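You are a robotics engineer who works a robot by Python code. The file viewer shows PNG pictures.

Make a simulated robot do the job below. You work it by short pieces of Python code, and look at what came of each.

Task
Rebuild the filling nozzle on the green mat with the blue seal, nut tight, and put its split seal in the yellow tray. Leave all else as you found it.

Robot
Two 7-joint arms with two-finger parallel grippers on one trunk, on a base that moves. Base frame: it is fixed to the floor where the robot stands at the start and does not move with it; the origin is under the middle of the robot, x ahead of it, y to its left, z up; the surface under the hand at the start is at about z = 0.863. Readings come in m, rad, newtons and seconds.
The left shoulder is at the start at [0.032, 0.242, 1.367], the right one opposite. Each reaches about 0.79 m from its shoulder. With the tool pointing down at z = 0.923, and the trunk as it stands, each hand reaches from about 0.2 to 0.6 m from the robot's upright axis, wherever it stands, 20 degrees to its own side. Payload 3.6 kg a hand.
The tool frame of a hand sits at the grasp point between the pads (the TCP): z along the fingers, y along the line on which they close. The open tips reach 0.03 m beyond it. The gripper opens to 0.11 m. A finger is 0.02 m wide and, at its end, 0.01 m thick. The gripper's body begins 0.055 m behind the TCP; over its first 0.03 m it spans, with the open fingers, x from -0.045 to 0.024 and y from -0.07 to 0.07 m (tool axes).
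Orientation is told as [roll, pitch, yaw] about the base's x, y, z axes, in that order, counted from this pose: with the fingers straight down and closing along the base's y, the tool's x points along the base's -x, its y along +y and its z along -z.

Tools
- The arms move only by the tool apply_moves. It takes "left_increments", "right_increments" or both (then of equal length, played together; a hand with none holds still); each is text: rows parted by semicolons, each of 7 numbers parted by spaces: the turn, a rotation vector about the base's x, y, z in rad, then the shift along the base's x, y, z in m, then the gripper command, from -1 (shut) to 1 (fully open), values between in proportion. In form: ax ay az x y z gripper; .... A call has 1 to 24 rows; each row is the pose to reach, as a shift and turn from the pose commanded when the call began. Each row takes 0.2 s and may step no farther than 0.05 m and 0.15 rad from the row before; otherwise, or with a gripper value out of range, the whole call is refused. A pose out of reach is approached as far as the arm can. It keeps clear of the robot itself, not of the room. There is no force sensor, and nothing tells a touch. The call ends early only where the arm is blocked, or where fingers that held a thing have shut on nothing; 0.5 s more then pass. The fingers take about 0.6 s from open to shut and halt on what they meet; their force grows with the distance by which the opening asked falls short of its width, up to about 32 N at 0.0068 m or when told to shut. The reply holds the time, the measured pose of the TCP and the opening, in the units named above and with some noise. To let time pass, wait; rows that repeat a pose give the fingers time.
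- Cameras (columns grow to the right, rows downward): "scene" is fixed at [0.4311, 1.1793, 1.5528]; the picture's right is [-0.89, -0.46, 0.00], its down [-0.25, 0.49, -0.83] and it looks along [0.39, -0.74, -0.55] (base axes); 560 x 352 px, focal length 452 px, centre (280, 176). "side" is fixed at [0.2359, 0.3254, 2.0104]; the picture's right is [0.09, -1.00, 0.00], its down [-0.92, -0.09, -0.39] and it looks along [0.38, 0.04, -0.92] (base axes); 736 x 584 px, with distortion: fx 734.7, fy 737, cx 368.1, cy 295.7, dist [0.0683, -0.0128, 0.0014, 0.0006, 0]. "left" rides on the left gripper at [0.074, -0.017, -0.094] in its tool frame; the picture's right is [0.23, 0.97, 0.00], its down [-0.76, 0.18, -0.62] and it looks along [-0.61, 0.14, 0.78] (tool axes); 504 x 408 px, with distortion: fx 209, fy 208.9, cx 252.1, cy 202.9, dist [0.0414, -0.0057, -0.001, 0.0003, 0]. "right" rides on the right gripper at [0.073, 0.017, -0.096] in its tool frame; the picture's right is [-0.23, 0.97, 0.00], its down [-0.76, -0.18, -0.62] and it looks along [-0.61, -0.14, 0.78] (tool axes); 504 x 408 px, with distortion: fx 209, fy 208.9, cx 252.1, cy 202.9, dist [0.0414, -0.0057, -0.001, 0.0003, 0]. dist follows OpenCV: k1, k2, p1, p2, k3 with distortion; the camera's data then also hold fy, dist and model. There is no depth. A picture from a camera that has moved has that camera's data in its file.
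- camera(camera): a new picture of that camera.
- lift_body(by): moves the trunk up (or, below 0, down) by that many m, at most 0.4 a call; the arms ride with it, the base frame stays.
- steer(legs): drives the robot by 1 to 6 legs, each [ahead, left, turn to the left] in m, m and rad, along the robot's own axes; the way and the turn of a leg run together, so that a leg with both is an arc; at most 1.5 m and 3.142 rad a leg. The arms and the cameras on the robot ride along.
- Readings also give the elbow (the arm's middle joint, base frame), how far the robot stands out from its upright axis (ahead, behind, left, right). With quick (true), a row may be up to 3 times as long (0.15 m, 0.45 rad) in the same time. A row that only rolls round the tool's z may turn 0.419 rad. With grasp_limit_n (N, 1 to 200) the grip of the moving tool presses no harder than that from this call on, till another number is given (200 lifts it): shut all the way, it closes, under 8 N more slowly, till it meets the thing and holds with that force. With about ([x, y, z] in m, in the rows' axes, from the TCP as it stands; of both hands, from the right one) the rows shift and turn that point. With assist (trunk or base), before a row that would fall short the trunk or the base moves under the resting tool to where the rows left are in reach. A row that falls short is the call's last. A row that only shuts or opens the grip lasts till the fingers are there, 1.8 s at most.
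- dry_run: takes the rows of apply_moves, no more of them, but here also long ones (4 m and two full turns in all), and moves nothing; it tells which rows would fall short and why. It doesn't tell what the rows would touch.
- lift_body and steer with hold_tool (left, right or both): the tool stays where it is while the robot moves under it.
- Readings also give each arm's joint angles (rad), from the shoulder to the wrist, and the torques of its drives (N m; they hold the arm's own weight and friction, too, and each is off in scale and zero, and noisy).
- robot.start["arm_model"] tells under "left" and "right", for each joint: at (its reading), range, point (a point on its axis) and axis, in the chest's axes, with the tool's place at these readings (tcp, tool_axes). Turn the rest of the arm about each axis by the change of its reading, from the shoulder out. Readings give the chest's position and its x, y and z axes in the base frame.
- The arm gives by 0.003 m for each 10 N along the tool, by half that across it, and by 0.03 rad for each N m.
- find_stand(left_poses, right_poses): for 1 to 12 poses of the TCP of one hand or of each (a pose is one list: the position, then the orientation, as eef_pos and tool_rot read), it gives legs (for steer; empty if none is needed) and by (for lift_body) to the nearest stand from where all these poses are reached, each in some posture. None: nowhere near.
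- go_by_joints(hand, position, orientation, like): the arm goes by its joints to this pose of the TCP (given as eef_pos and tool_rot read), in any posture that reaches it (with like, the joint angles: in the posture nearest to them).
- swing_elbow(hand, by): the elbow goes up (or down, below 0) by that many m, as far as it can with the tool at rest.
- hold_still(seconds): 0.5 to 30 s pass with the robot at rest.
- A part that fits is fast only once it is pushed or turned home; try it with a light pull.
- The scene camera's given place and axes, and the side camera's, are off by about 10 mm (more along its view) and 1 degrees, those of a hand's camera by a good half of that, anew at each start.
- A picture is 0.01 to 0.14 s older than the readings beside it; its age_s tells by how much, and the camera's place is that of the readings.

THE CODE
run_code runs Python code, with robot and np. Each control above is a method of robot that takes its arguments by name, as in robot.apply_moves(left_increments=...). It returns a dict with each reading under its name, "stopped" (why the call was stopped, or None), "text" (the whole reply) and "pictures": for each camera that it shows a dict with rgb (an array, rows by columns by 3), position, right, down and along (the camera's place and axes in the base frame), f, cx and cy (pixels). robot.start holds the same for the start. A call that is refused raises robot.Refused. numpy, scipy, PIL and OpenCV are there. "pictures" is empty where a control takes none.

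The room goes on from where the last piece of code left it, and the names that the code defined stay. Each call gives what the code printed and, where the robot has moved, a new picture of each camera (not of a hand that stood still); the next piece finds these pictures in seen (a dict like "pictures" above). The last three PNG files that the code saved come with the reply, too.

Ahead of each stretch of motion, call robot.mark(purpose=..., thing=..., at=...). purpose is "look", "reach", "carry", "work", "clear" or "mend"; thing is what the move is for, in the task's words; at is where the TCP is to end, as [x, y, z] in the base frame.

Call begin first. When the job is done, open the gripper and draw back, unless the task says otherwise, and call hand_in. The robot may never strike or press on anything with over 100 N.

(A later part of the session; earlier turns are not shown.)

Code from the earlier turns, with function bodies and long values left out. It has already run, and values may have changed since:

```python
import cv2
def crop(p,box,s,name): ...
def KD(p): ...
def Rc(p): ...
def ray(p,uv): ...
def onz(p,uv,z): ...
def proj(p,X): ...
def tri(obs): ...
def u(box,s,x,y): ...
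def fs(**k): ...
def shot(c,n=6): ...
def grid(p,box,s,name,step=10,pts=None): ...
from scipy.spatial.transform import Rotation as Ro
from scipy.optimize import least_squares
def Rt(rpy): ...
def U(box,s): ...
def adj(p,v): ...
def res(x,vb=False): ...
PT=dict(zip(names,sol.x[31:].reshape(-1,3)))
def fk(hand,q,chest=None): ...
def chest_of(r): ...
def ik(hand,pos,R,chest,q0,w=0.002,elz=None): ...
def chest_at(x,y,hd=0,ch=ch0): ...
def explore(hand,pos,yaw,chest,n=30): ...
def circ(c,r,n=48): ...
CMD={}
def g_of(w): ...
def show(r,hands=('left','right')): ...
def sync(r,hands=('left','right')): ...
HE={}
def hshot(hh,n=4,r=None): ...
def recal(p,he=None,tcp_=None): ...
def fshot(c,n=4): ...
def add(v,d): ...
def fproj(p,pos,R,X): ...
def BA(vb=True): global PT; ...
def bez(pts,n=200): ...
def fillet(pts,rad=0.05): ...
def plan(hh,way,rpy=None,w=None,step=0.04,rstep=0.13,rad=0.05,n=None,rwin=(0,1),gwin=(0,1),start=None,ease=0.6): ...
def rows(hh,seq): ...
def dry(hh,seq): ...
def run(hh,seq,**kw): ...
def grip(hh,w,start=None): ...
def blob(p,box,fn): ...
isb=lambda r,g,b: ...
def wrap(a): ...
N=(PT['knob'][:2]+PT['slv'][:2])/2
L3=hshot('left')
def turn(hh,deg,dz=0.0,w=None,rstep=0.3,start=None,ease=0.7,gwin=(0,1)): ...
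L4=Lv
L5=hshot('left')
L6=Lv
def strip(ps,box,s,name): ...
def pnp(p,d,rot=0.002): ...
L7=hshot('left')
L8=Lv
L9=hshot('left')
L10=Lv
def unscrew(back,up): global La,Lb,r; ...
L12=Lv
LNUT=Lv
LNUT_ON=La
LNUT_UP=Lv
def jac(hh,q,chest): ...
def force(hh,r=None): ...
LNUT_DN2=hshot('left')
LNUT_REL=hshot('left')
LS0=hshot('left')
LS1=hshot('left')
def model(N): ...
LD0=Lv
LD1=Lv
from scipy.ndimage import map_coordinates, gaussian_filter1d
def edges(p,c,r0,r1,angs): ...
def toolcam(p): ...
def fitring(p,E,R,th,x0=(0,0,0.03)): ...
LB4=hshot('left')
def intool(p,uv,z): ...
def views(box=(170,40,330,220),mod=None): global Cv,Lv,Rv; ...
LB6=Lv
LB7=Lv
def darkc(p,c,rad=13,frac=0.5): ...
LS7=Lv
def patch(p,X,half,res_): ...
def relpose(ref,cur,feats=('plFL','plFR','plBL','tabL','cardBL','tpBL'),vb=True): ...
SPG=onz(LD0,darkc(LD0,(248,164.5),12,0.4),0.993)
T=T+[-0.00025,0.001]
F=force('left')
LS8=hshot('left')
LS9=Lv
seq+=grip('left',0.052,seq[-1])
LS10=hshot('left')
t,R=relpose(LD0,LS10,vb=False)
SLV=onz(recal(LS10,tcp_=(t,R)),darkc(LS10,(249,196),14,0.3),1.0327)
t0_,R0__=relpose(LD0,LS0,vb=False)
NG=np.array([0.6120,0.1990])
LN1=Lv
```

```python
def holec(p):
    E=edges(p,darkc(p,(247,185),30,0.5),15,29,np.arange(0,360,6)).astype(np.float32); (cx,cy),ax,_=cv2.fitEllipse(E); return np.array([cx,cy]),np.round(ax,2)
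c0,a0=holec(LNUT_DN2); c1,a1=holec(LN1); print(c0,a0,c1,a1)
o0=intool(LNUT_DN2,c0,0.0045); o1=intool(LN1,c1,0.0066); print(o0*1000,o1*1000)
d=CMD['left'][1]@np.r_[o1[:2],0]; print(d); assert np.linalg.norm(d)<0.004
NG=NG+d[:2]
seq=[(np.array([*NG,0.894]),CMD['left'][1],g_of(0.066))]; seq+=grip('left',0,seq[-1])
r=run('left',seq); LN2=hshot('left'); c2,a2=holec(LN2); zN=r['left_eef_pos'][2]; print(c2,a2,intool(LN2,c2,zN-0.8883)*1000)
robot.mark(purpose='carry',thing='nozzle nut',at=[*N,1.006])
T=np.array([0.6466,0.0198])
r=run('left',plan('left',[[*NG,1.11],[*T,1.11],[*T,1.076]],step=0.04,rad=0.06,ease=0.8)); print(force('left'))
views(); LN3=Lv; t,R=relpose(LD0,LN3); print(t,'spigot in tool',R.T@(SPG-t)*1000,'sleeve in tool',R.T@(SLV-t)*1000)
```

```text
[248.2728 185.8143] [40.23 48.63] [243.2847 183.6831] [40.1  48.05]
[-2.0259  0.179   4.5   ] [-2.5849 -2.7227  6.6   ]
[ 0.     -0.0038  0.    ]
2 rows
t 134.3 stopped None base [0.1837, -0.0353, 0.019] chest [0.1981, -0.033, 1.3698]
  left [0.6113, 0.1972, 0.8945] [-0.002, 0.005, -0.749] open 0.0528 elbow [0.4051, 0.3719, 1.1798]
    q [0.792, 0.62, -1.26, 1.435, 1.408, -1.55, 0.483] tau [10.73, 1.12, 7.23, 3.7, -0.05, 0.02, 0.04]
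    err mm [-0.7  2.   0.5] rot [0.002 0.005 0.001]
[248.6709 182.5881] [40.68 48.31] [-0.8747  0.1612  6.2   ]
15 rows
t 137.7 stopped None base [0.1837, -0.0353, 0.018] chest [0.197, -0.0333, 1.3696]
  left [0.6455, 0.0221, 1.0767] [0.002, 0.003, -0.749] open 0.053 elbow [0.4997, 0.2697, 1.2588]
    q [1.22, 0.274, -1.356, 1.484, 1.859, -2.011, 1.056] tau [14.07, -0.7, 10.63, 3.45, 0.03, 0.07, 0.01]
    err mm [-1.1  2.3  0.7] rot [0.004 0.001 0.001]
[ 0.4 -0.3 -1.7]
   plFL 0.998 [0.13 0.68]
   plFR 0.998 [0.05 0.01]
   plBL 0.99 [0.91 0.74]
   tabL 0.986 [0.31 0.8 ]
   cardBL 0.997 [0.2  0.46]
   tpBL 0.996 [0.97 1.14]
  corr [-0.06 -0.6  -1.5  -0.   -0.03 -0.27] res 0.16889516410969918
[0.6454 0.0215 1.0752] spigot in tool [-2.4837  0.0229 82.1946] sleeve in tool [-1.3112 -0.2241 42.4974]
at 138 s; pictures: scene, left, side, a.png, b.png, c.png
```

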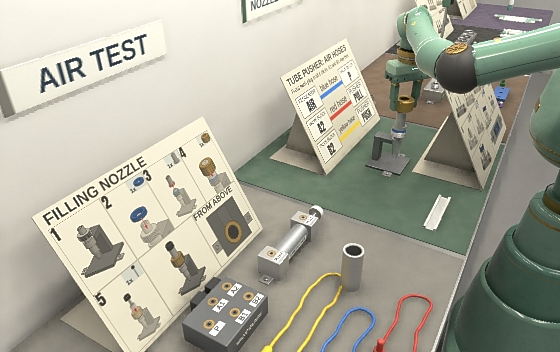

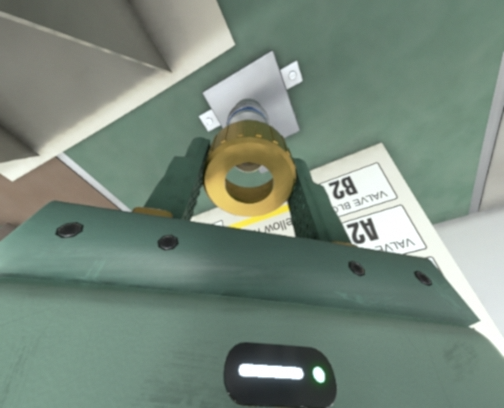

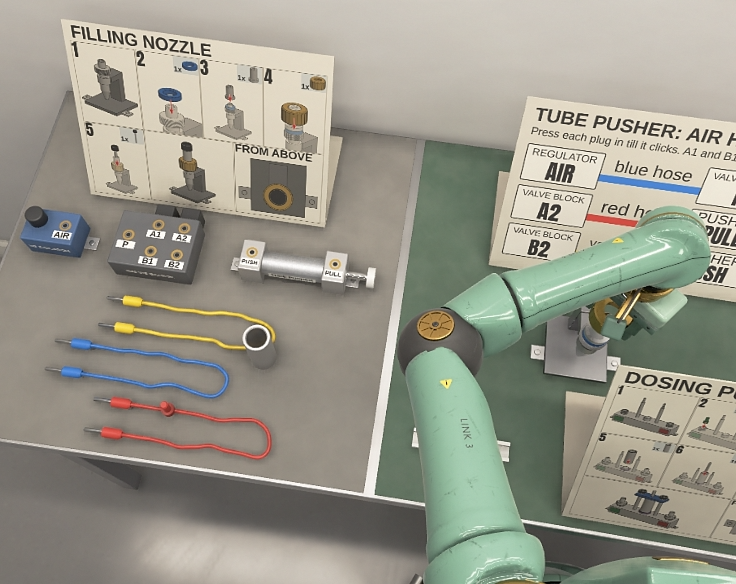

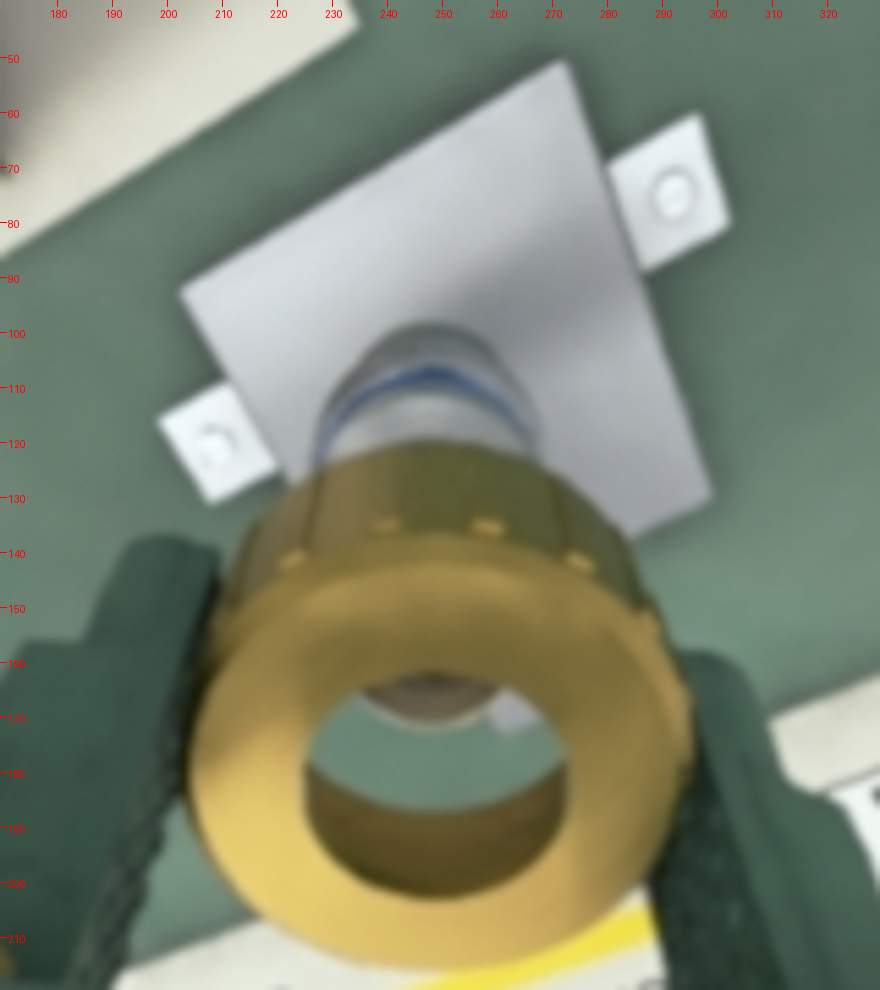

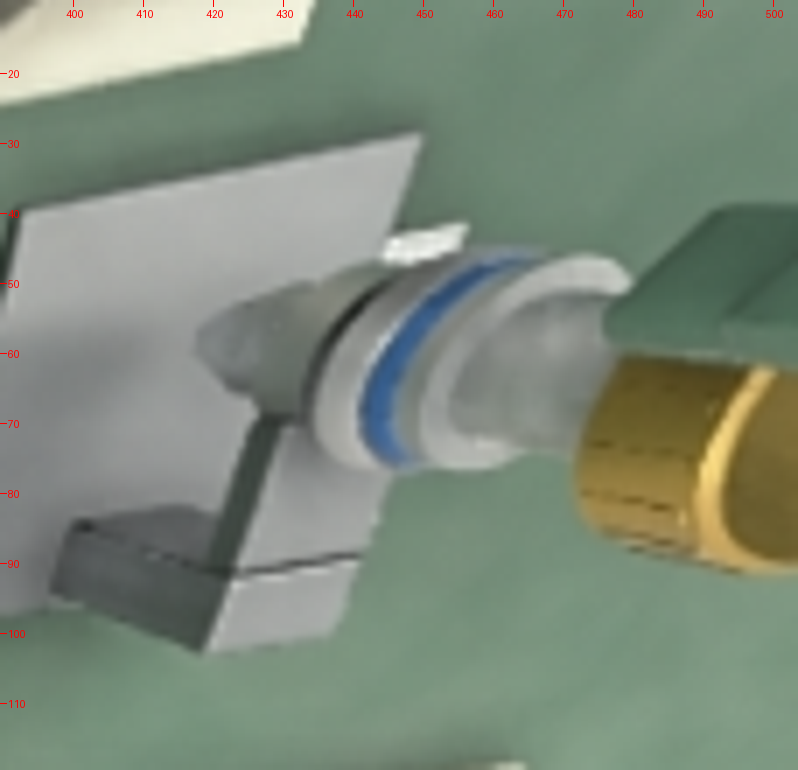

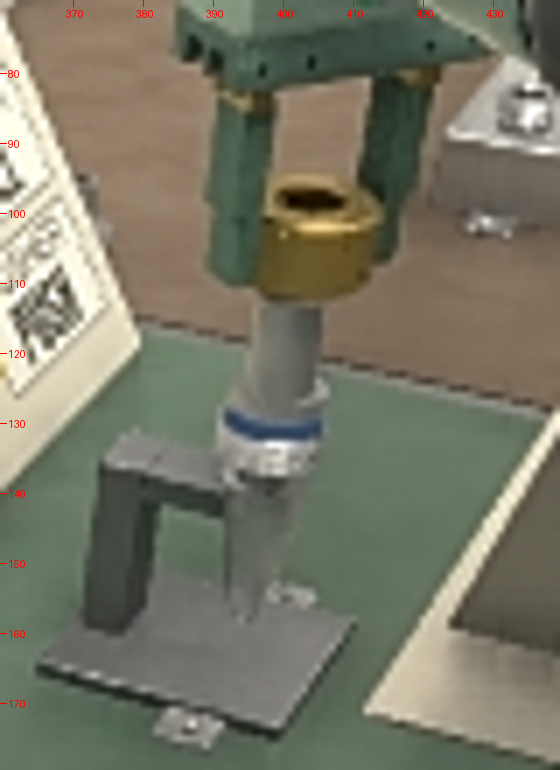

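```python
for nm,p in [('L4',L4),('L6',L6),('L8',L8),('L10',L10),('L12',L12),('LNUT',LNUT),('LNUT_UP',LNUT_UP)]:
    p=recal(p); t,R=relpose(LD0,p,vb=False); print(nm,t,'axis in tool',R.T@(SPG-t)*1000)
strip([L12,LNUT_ON,LNUT,LN3],(195,105,305,240),3.6,'a.png')
```

```text
L4 [0.6465 0.0207 0.9993] axis in tool [-0.8951  0.0825  6.2705]
L6 [0.6468 0.0204 1.0003] axis in tool [-0.4914  0.0196  7.2626]
L8 [0.647  0.0204 1.0019] axis in tool [-0.3852 -0.0343  8.8922]
L10 [0.6467 0.0208 1.0023] axis in tool [-0.7882 -0.1009  9.2975]
L12 [0.6466 0.0205 1.0052] axis in tool [-0.7994  0.1132 12.2336]
LNUT [0.6477 0.0203 1.0081] axis in tool [ 0.2195 -0.445  15.1425]
LNUT_UP [0.6474 0.0198 1.0814] axis in tool [ 0.4042  0.0328 88.4143]
at 138 s; pictures: a.png
```

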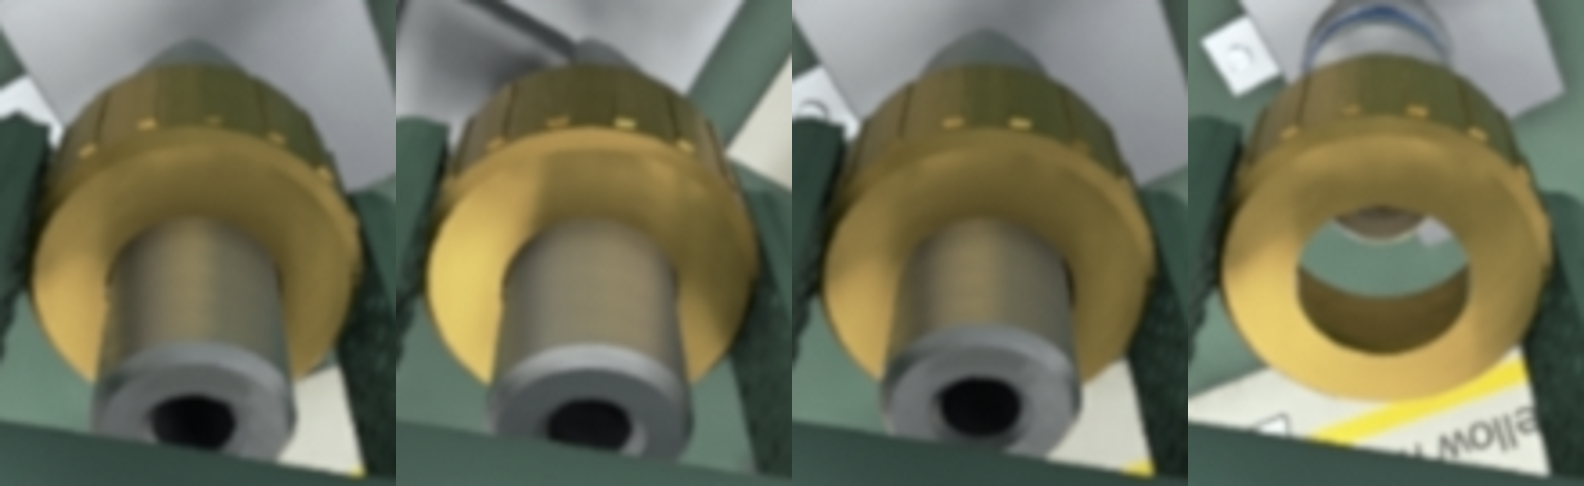

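```python
T=T+[0.0014,-0.0015]
r=run('left',plan('left',[[*T,1.07],[*T,1.047]],step=0.01,rad=0.003)); print(force('left'))
views(); LN4=Lv; t,R=relpose(LD0,LN4,vb=False); print(t,'spigot in tool',R.T@(SPG-t)*1000,'sleeve in tool',R.T@(SLV-t)*1000)
```

```text
4 rows
t 139.0 stopped None base [0.1837, -0.0353, 0.019] chest [0.1971, -0.0333, 1.3696]
  left [0.6473, 0.019, 1.0477] [0.002, 0.005, -0.749] open 0.053 elbow [0.4957, 0.2645, 1.2404]
    q [1.164, 0.255, -1.36, 1.431, 1.773, -1.953, 0.995] tau [13.99, -1.18, 10.34, 4.08, -0.12, 0.18, -0.07]
    err mm [-0.7  0.7  0.7] rot [0.005 0.002 0.001]
[-0.6  0.6 -1. ]
[0.6475 0.0192 1.0464] spigot in tool [ 0.5679  0.3582 53.4114] sleeve in tool [ 1.8218  0.1113 13.7166]
at 139 s; pictures: scene, left, side, a.png, b.png, c.png
```

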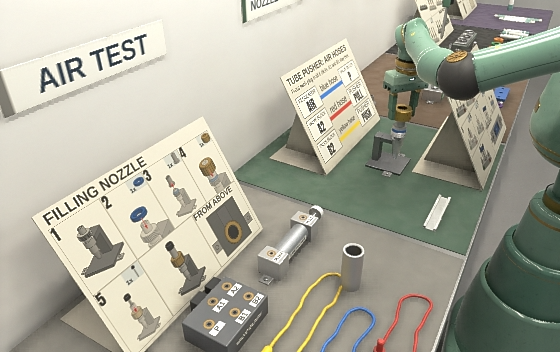

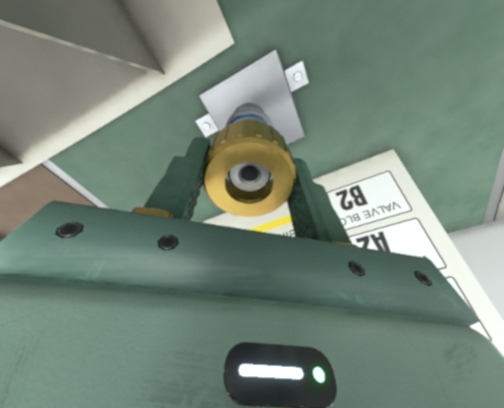

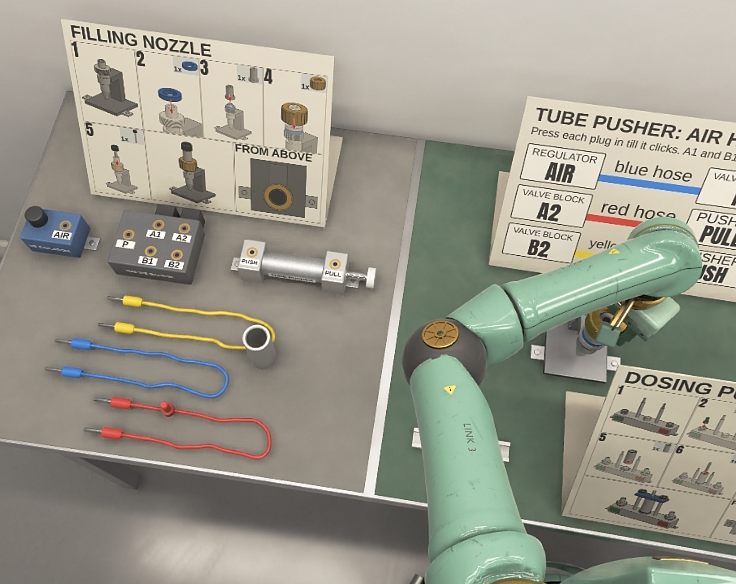

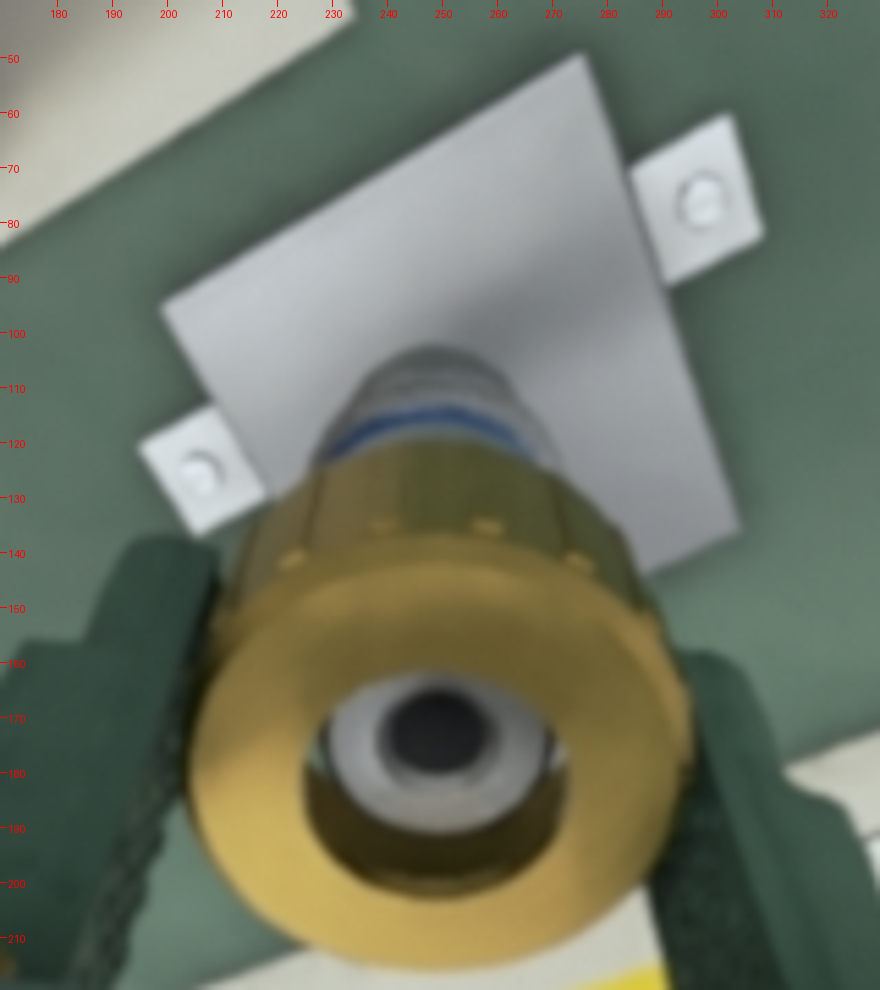

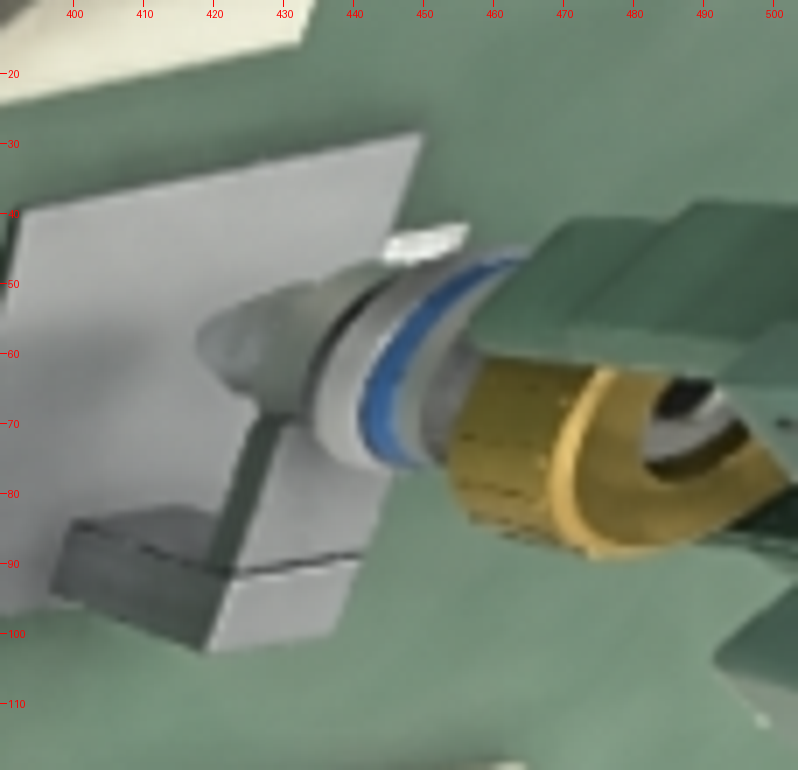

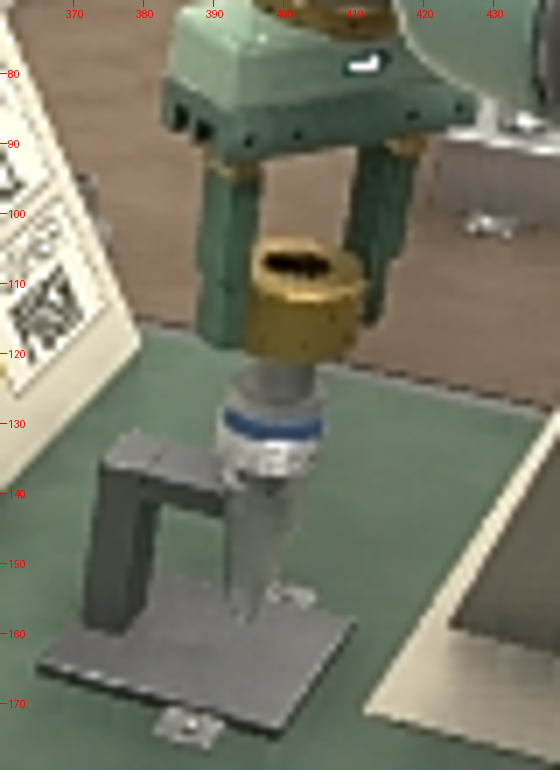

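```python
seq=plan('left',[*T,1.018],step=0.01,ease=0); seq+=plan('left',[*T,1.0045],step=0.0045,ease=0,start=seq[-1])
r=run('left',seq); print(force('left'))
views(); LN5=Lv; t,R=relpose(LD0,LN5,vb=False); print(t,'spigot in tool',R.T@(SPG-t)*1000)
strip([L12,LNUT,LN5],(195,105,305,240),4,'a.png')
```

```text
7 rows
t 140.6 stopped None base [0.1837, -0.0353, 0.019] chest [0.1967, -0.032, 1.3686]
  left [0.6472, 0.019, 1.0072] [0.0, 0.003, -0.752] open 0.0523 elbow [0.4855, 0.2594, 1.2194]
    q [1.093, 0.23, -1.365, 1.353, 1.662, -1.866, 0.904] tau [10.93, -1.96, 6.73, 3.92, 0.14, 0.23, 0.1]
    err mm [-0.8  0.7  2.7] rot [ 0.002  0.002 -0.002]
[0.6 1.1 5.7]
[0.6474 0.0199 1.0059] spigot in tool [ 0.2472 -0.0344 12.9413]
at 141 s; pictures: scene, left, side, b.png, c.png, a.png
```

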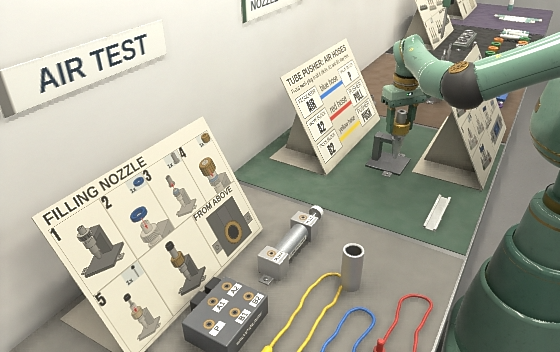

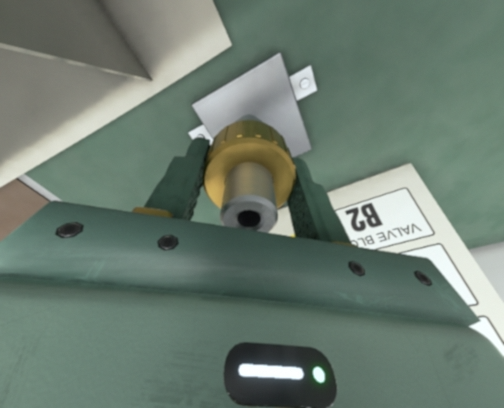

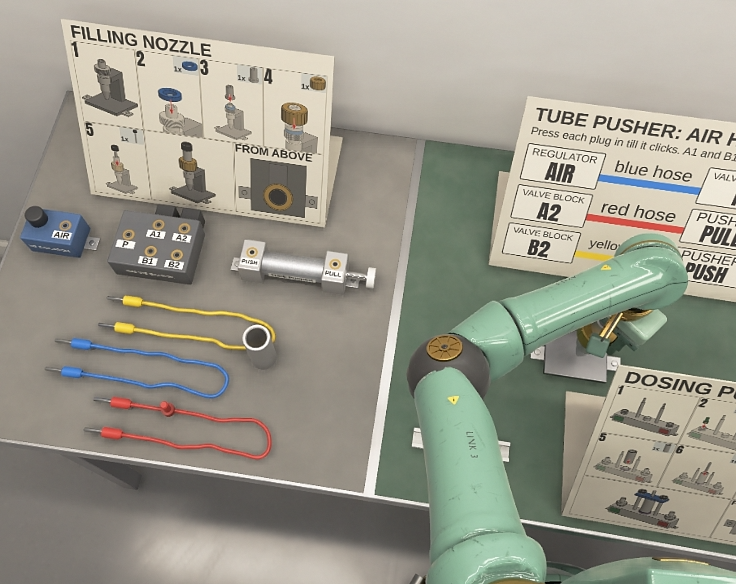

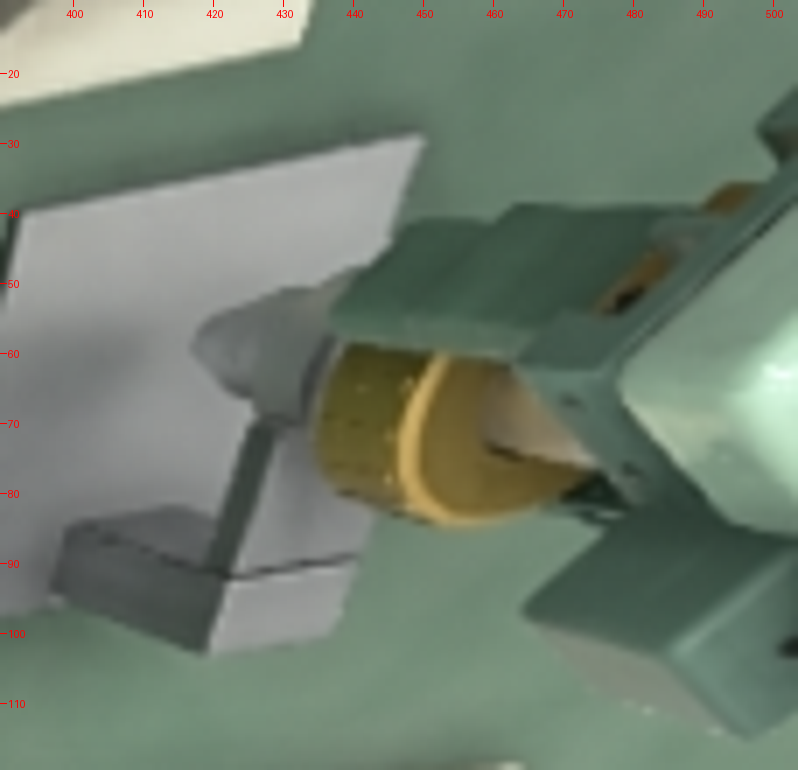

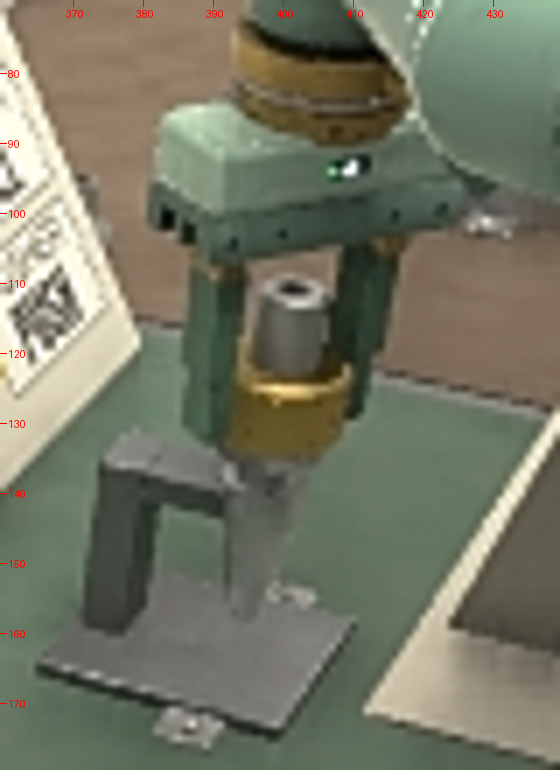

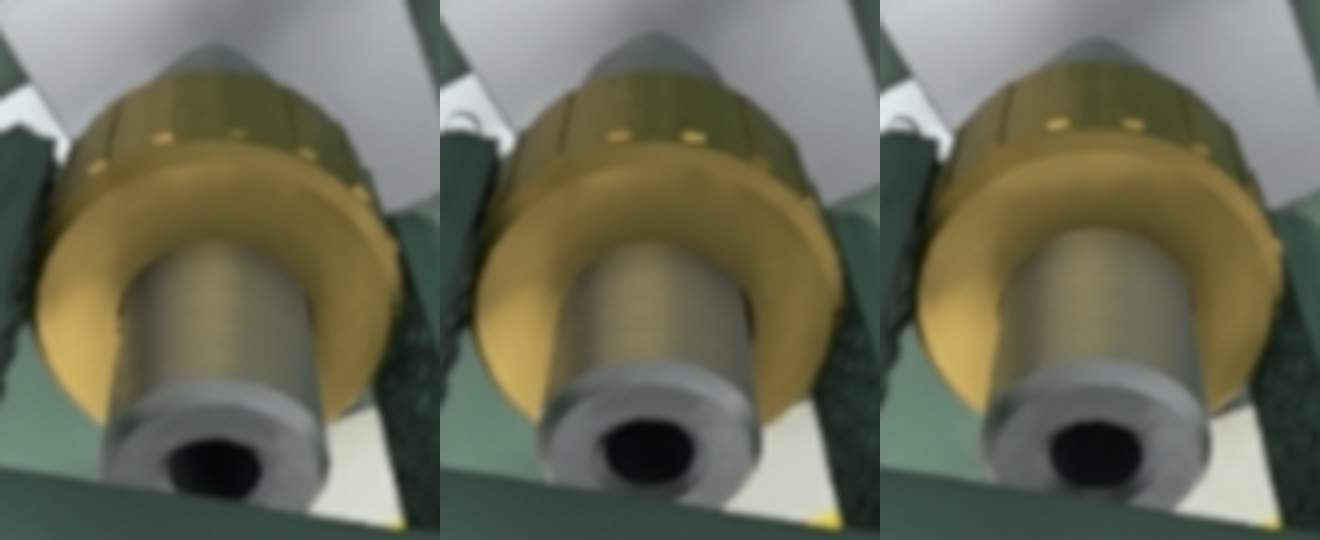

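```python
robot.mark(purpose='work',thing='nozzle nut',at=[*N,1.0])
seq=turn('left',-215,dz=-0.001,rstep=0.33); dry('left',seq)
r=run('left',seq); print(force('left'))
views(); LN6=Lv; strip([LN5,LN6,LNUT_ON],(195,105,305,240),4,'a.png')
```

```text
left hand would fall short: row 13, 14, 15 (row 13: joint 3, 7 at its end (1 is at the shoulder); short by 0.002 m and 0.401 rad; another posture of the arm reaches the last pose; with assist the robot looks for a place from which the rows are in reach)
16 rows
t 144.2 stopped None base [0.1837, -0.0353, 0.019] chest [0.1972, -0.032, 1.3685]
  left [0.649, 0.0195, 1.0053] [0.002, 0.004, 1.78] open 0.0524 elbow [0.4803, 0.2589, 1.2097]
    q [1.038, 0.223, -1.286, 1.358, 1.627, -1.923, -2.847] tau [10.95, -1.8, 6.84, 3.64, 0.25, 0.18, -0.11]
    err mm [1.  1.2 1.8] rot [-0.004  0.001 -0.   ]
[1.1 0.7 4.9]
at 144 s; pictures: scene, left, side, b.png, c.png, a.png
```

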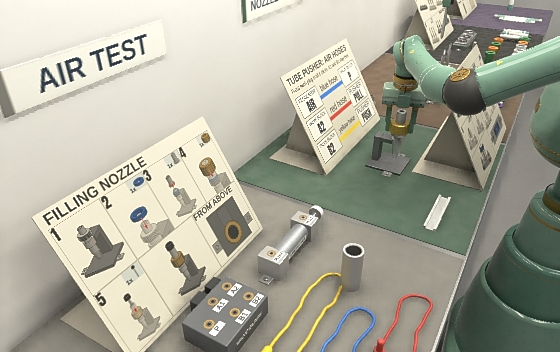

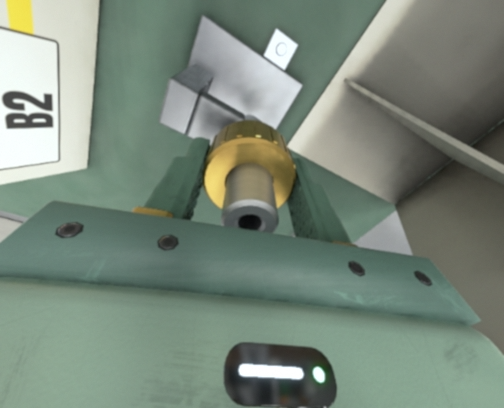

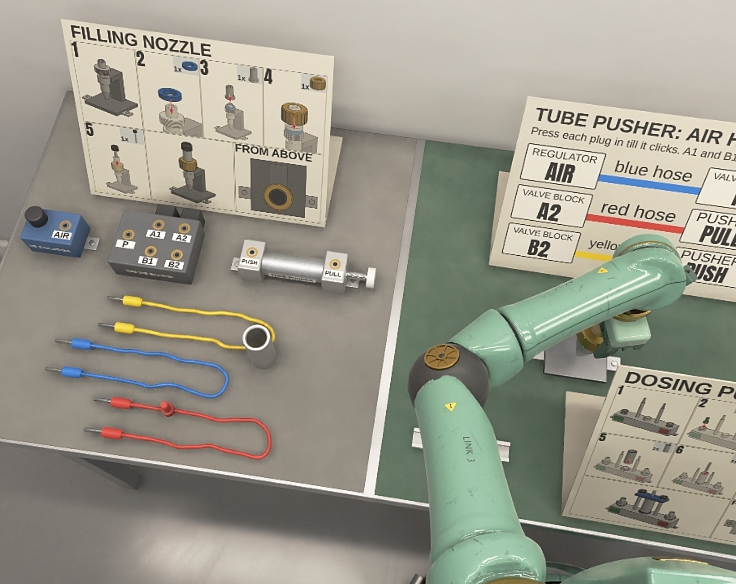

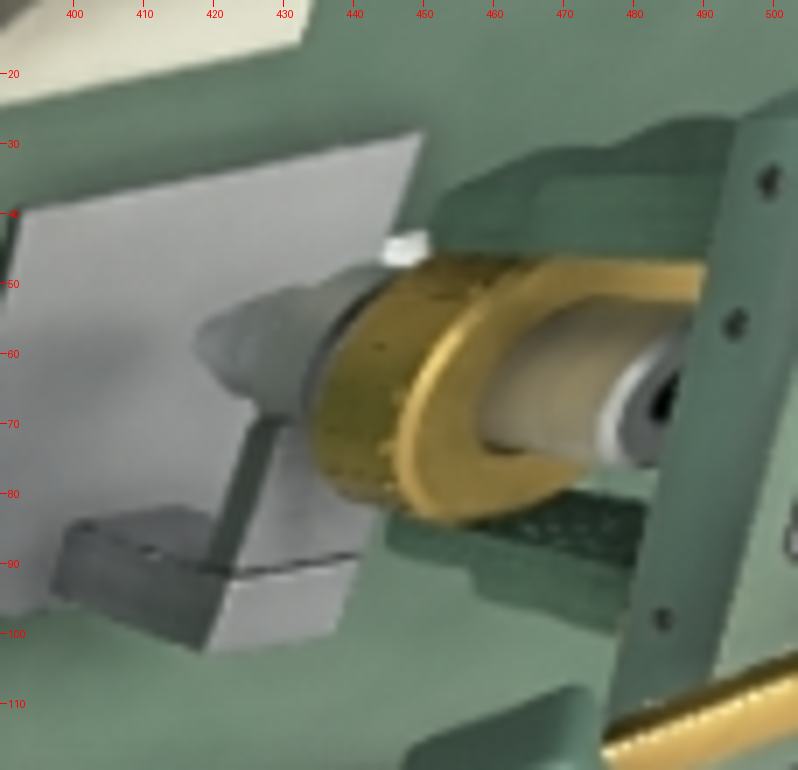

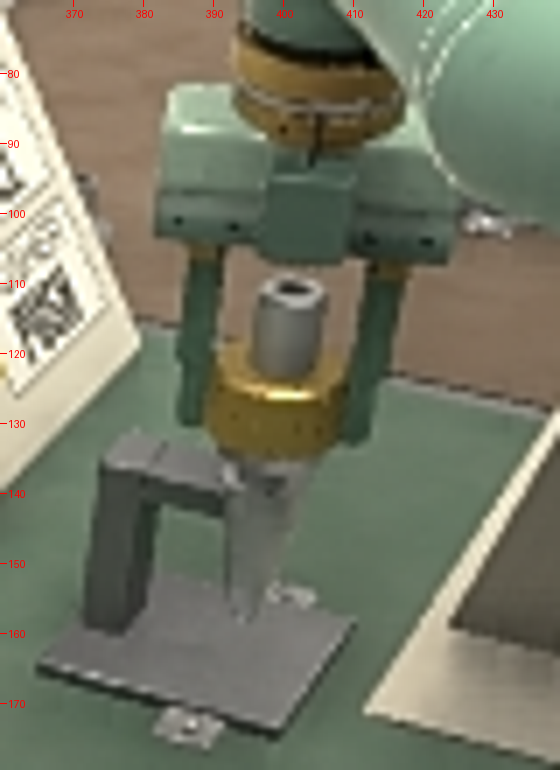

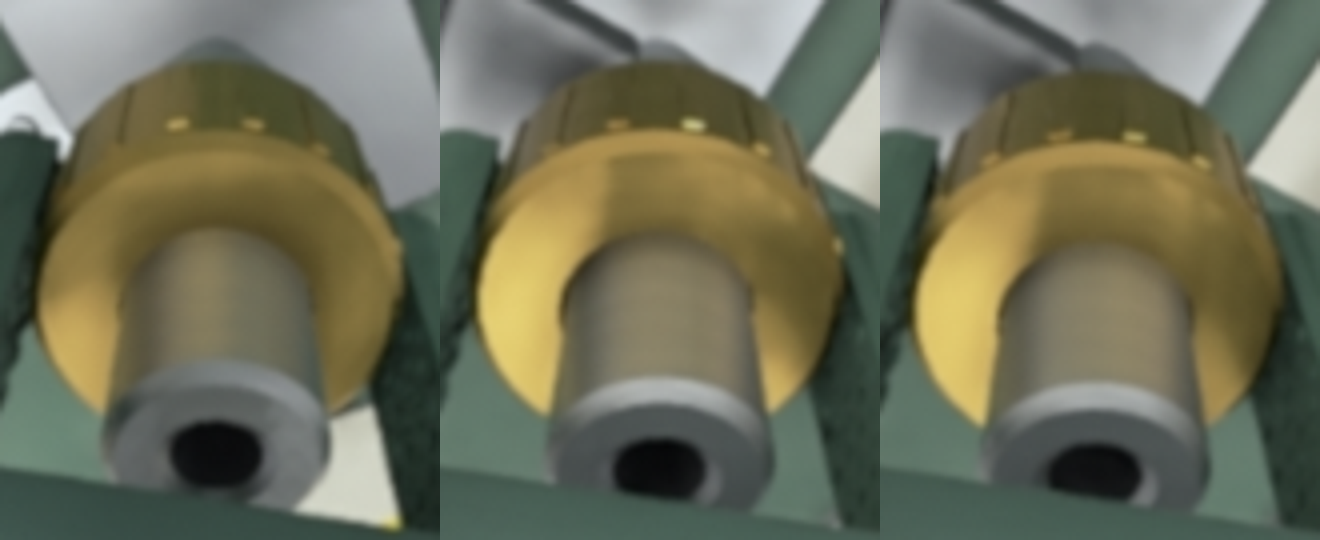

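```python
def nutgap(p):
    # rows of the nut's hole edge and of the sleeve's top rim in the middle columns
    a=p['rgb'][:,243:255].astype(float).mean(1); rr=np.arange(110,226,0.1)
    v=np.stack([np.interp(rr,np.arange(len(a)),a[:,i]) for i in range(3)],1)
    yel=(v[:,0]-v[:,2])/v.sum(1); g=gaussian_filter1d(yel,8,order=1); L=gaussian_filter1d(v.mean(1),8,order=1)
    pick=lambda s,a,b:rr[(rr>=a)&(rr<b)][s[(rr>=a)&(rr<b)].argmax()]
    return round(pick(g,115,128),1),round(pick(-g,157,172),1),round(pick(-L,207,226),1)
for nm,p in [('L4',L4),('L6',L6),('L8',L8),('L10',L10),('L12',L12),('LN5',LN5),('L3',L3),('L5',L5),('L7',L7),('L9',L9),('ON',LNUT_ON),('LN6',LN6)]:
    g=nutgap(p); print(nm,[float(x) for x in g],round(g[2]-g[1],1))
STK=[]
def screw(deg=215,dz=-0.0012,rstep=0.38,back=215):
    global La,Lb,r
    seq=grip('left',0.068); seq+=turn('left',back,rstep=0.41,start=seq[-1],ease=0.3); seq+=grip('left',0,seq[-1])
    r=run('left',seq); La=hshot('left')
    r=run('left',turn('left',-deg,dz=dz,rstep=rstep,ease=0.5)); print(force('left'))
    views(); Lb=Lv; strip([La,Lb,L3],(195,105,305,240),4,'a.png'); STK.append((La,Lb,Rv))
    for p in (La,Lb): g=nutgap(p); print([float(x) for x in g],round(g[2]-g[1],1))
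screw()
```

```text
L4 [123.2, 165.7, 223.9] 58.2
L6 [122.4, 165.2, 221.7] 56.5
L8 [122.1, 164.5, 218.7] 54.2
L10 [123.1, 166.2, 219.0] 52.8
L12 [122.6, 164.9, 214.6] 49.7
LN5 [120.2, 161.7, 210.1] 48.4
L3 [123.3, 166.0, 217.6] 51.6
L5 [122.7, 165.3, 215.2] 49.9
L7 [122.1, 164.5, 211.6] 47.1
L9 [123.2, 166.1, 211.9] 45.8
ON [122.7, 165.3, 207.1] 41.8
LN6 [120.4, 162.6, 214.4] 51.8
13 rows
t 148.2 stopped None base [0.1837, -0.0353, 0.019] chest [0.1964, -0.0329, 1.3698]
  left [0.6478, 0.0202, 1.0047] [-0.002, 0.002, -0.752] open 0.0536 elbow [0.4808, 0.2568, 1.2182]
    q [1.077, 0.227, -1.356, 1.344, 1.646, -1.859, 0.892] tau [14.07, -1.43, 8.92, 3.82, -0.29, 0.01, 0.08]
    err mm [-0.2  1.9  1.2] rot [-0.     0.003 -0.002]
13 rows
t 151.2 stopped None base [0.1837, -0.0353, 0.018] chest [0.1963, -0.0329, 1.3698]
  left [0.6472, 0.0208, 1.0022] [-0.001, 0.0, 1.785] open 0.0536 elbow [0.4778, 0.2576, 1.2099]
    q [1.031, 0.218, -1.292, 1.346, 1.611, -1.909, -2.854] tau [13.87, -1.79, 8.53, 4.54, -0.33, 0.1, -0.11]
    err mm [-0.8  2.5 -0.1] rot [ 0.    -0.001  0.005]
[-1.7  0.5  0.1]
[121.9, 164.4, 216.2] 51.8
[121.9, 165.3, 211.7] 46.4
at 151 s; pictures: scene, left, side, b.png, c.png, a.png
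```

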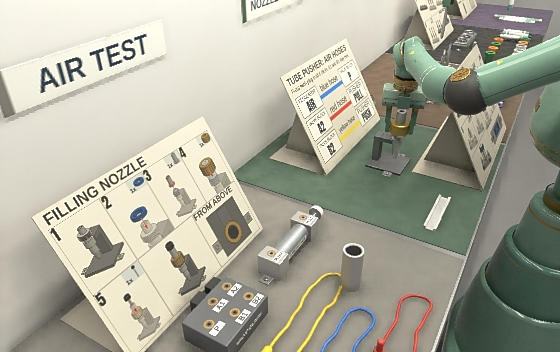

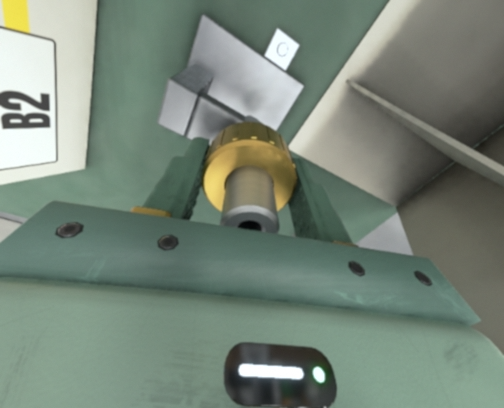

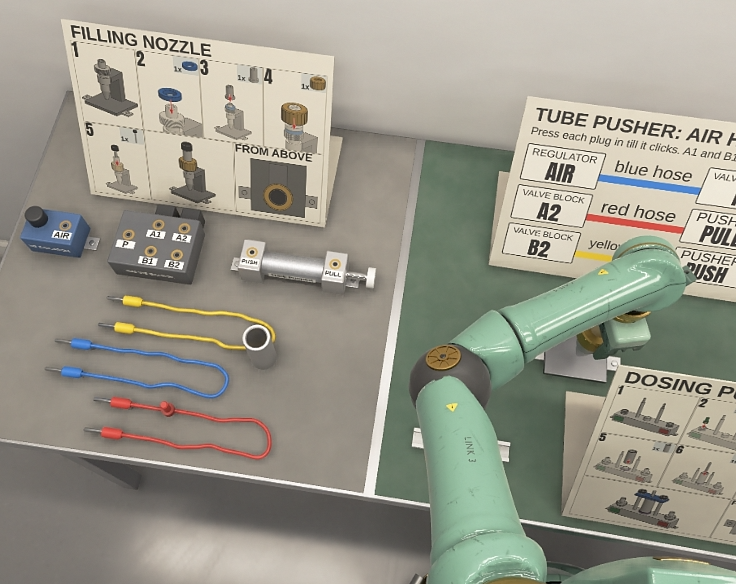

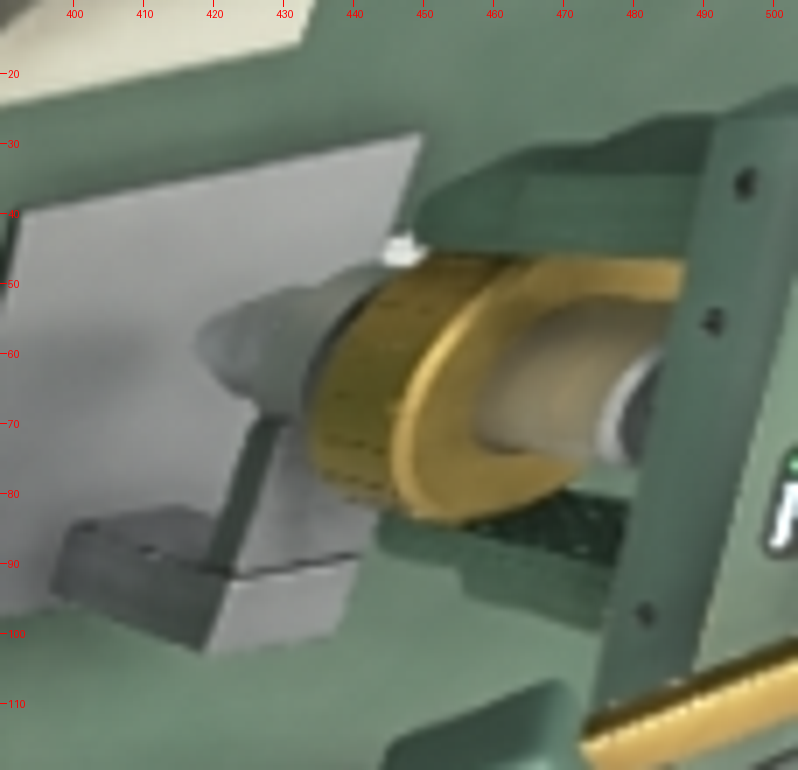

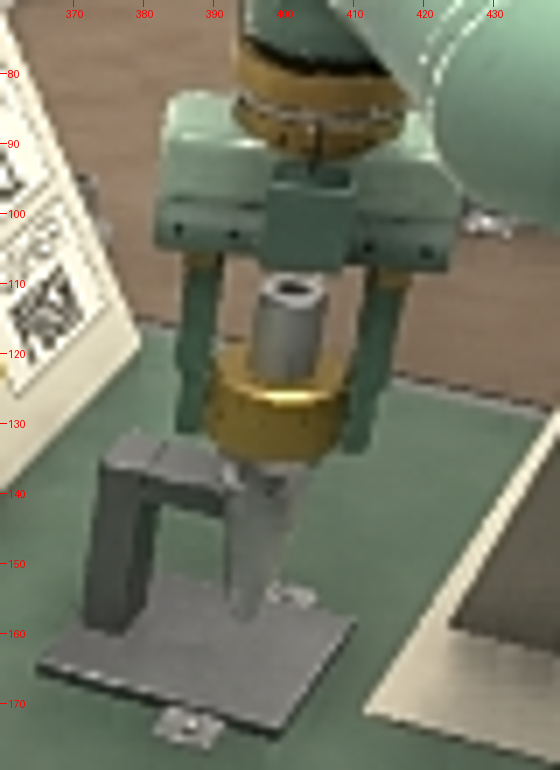

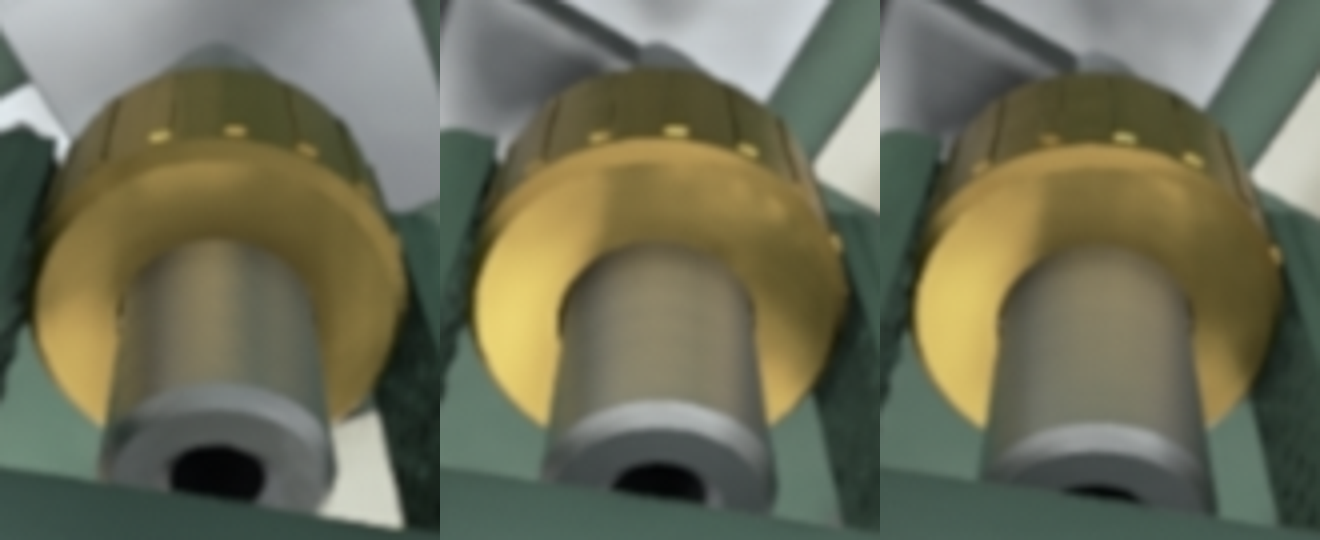

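```python
screw()
if abs(r['left_joint torques'][6])<0.3: screw()
```

```text
13 rows
t 155.2 stopped None base [0.1837, -0.0353, 0.019] chest [0.1958, -0.0338, 1.3698]
  left [0.6475, 0.0204, 1.0019] [0.004, 0.002, -0.752] open 0.0539 elbow [0.4813, 0.2555, 1.2152]
    q [1.075, 0.225, -1.356, 1.344, 1.639, -1.859, 0.895] tau [14.27, -1.06, 9.78, 4.06, -0.55, 0.26, 0.04]
    err mm [-0.5  2.1 -0.4] rot [ 0.004 -0.001 -0.002]
13 rows
t 158.2 stopped None base [0.1837, -0.0353, 0.019] chest [0.1958, -0.0337, 1.3698]
  left [0.6463, 0.0203, 1.0013] [0.004, -0.001, 1.784] open 0.0539 elbow [0.4781, 0.2558, 1.2053]
    q [1.031, 0.218, -1.29, 1.342, 1.614, -1.908, -2.859] tau [13.93, -1.81, 9.73, 4.31, -0.25, 0.19, -0.06]
    err mm [-1.7  2.   0.2] rot [0.    0.004 0.004]
[-1.7  0.8 -0.7]
[121.7, 164.5, 218.5] 54.0
[121.8, 165.2, 213.9] 48.7
13 rows
t 162.1 stopped None base [0.1837, -0.0353, 0.019] chest [0.1956, -0.0338, 1.3694]
  left [0.6469, 0.0191, 1.0014] [-0.001, 0.005, -0.745] open 0.0538 elbow [0.4833, 0.2559, 1.2162]
    q [1.075, 0.227, -1.356, 1.34, 1.646, -1.859, 0.895] tau [12.89, -1.57, 8.85, 2.94, 0.05, 0.12, -0.1]
    err mm [-1.1  0.8  0.3] rot [0.003 0.004 0.005]
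13 rows
t 165.1 stopped None base [0.1837, -0.0353, 0.019] chest [0.1955, -0.0337, 1.3694]
  left [0.6471, 0.0197, 0.999] [-0.002, 0.003, 1.781] open 0.0538 elbow [0.4759, 0.2546, 1.2035]
    q [1.031, 0.22, -1.293, 1.346, 1.609, -1.899, -2.861] tau [12.53, -1.53, 8.25, 4.41, -0.17, 0.34, -0.08]
    err mm [-0.9  1.4 -0.9] rot [-0.003 -0.003  0.001]
[-1.6  1.4  2.8]
[122.3, 164.5, 219.9] 55.4
[122.4, 165.6, 215.3] 49.7
at 165 s; pictures: scene, side, b.png, c.png, a.png
```

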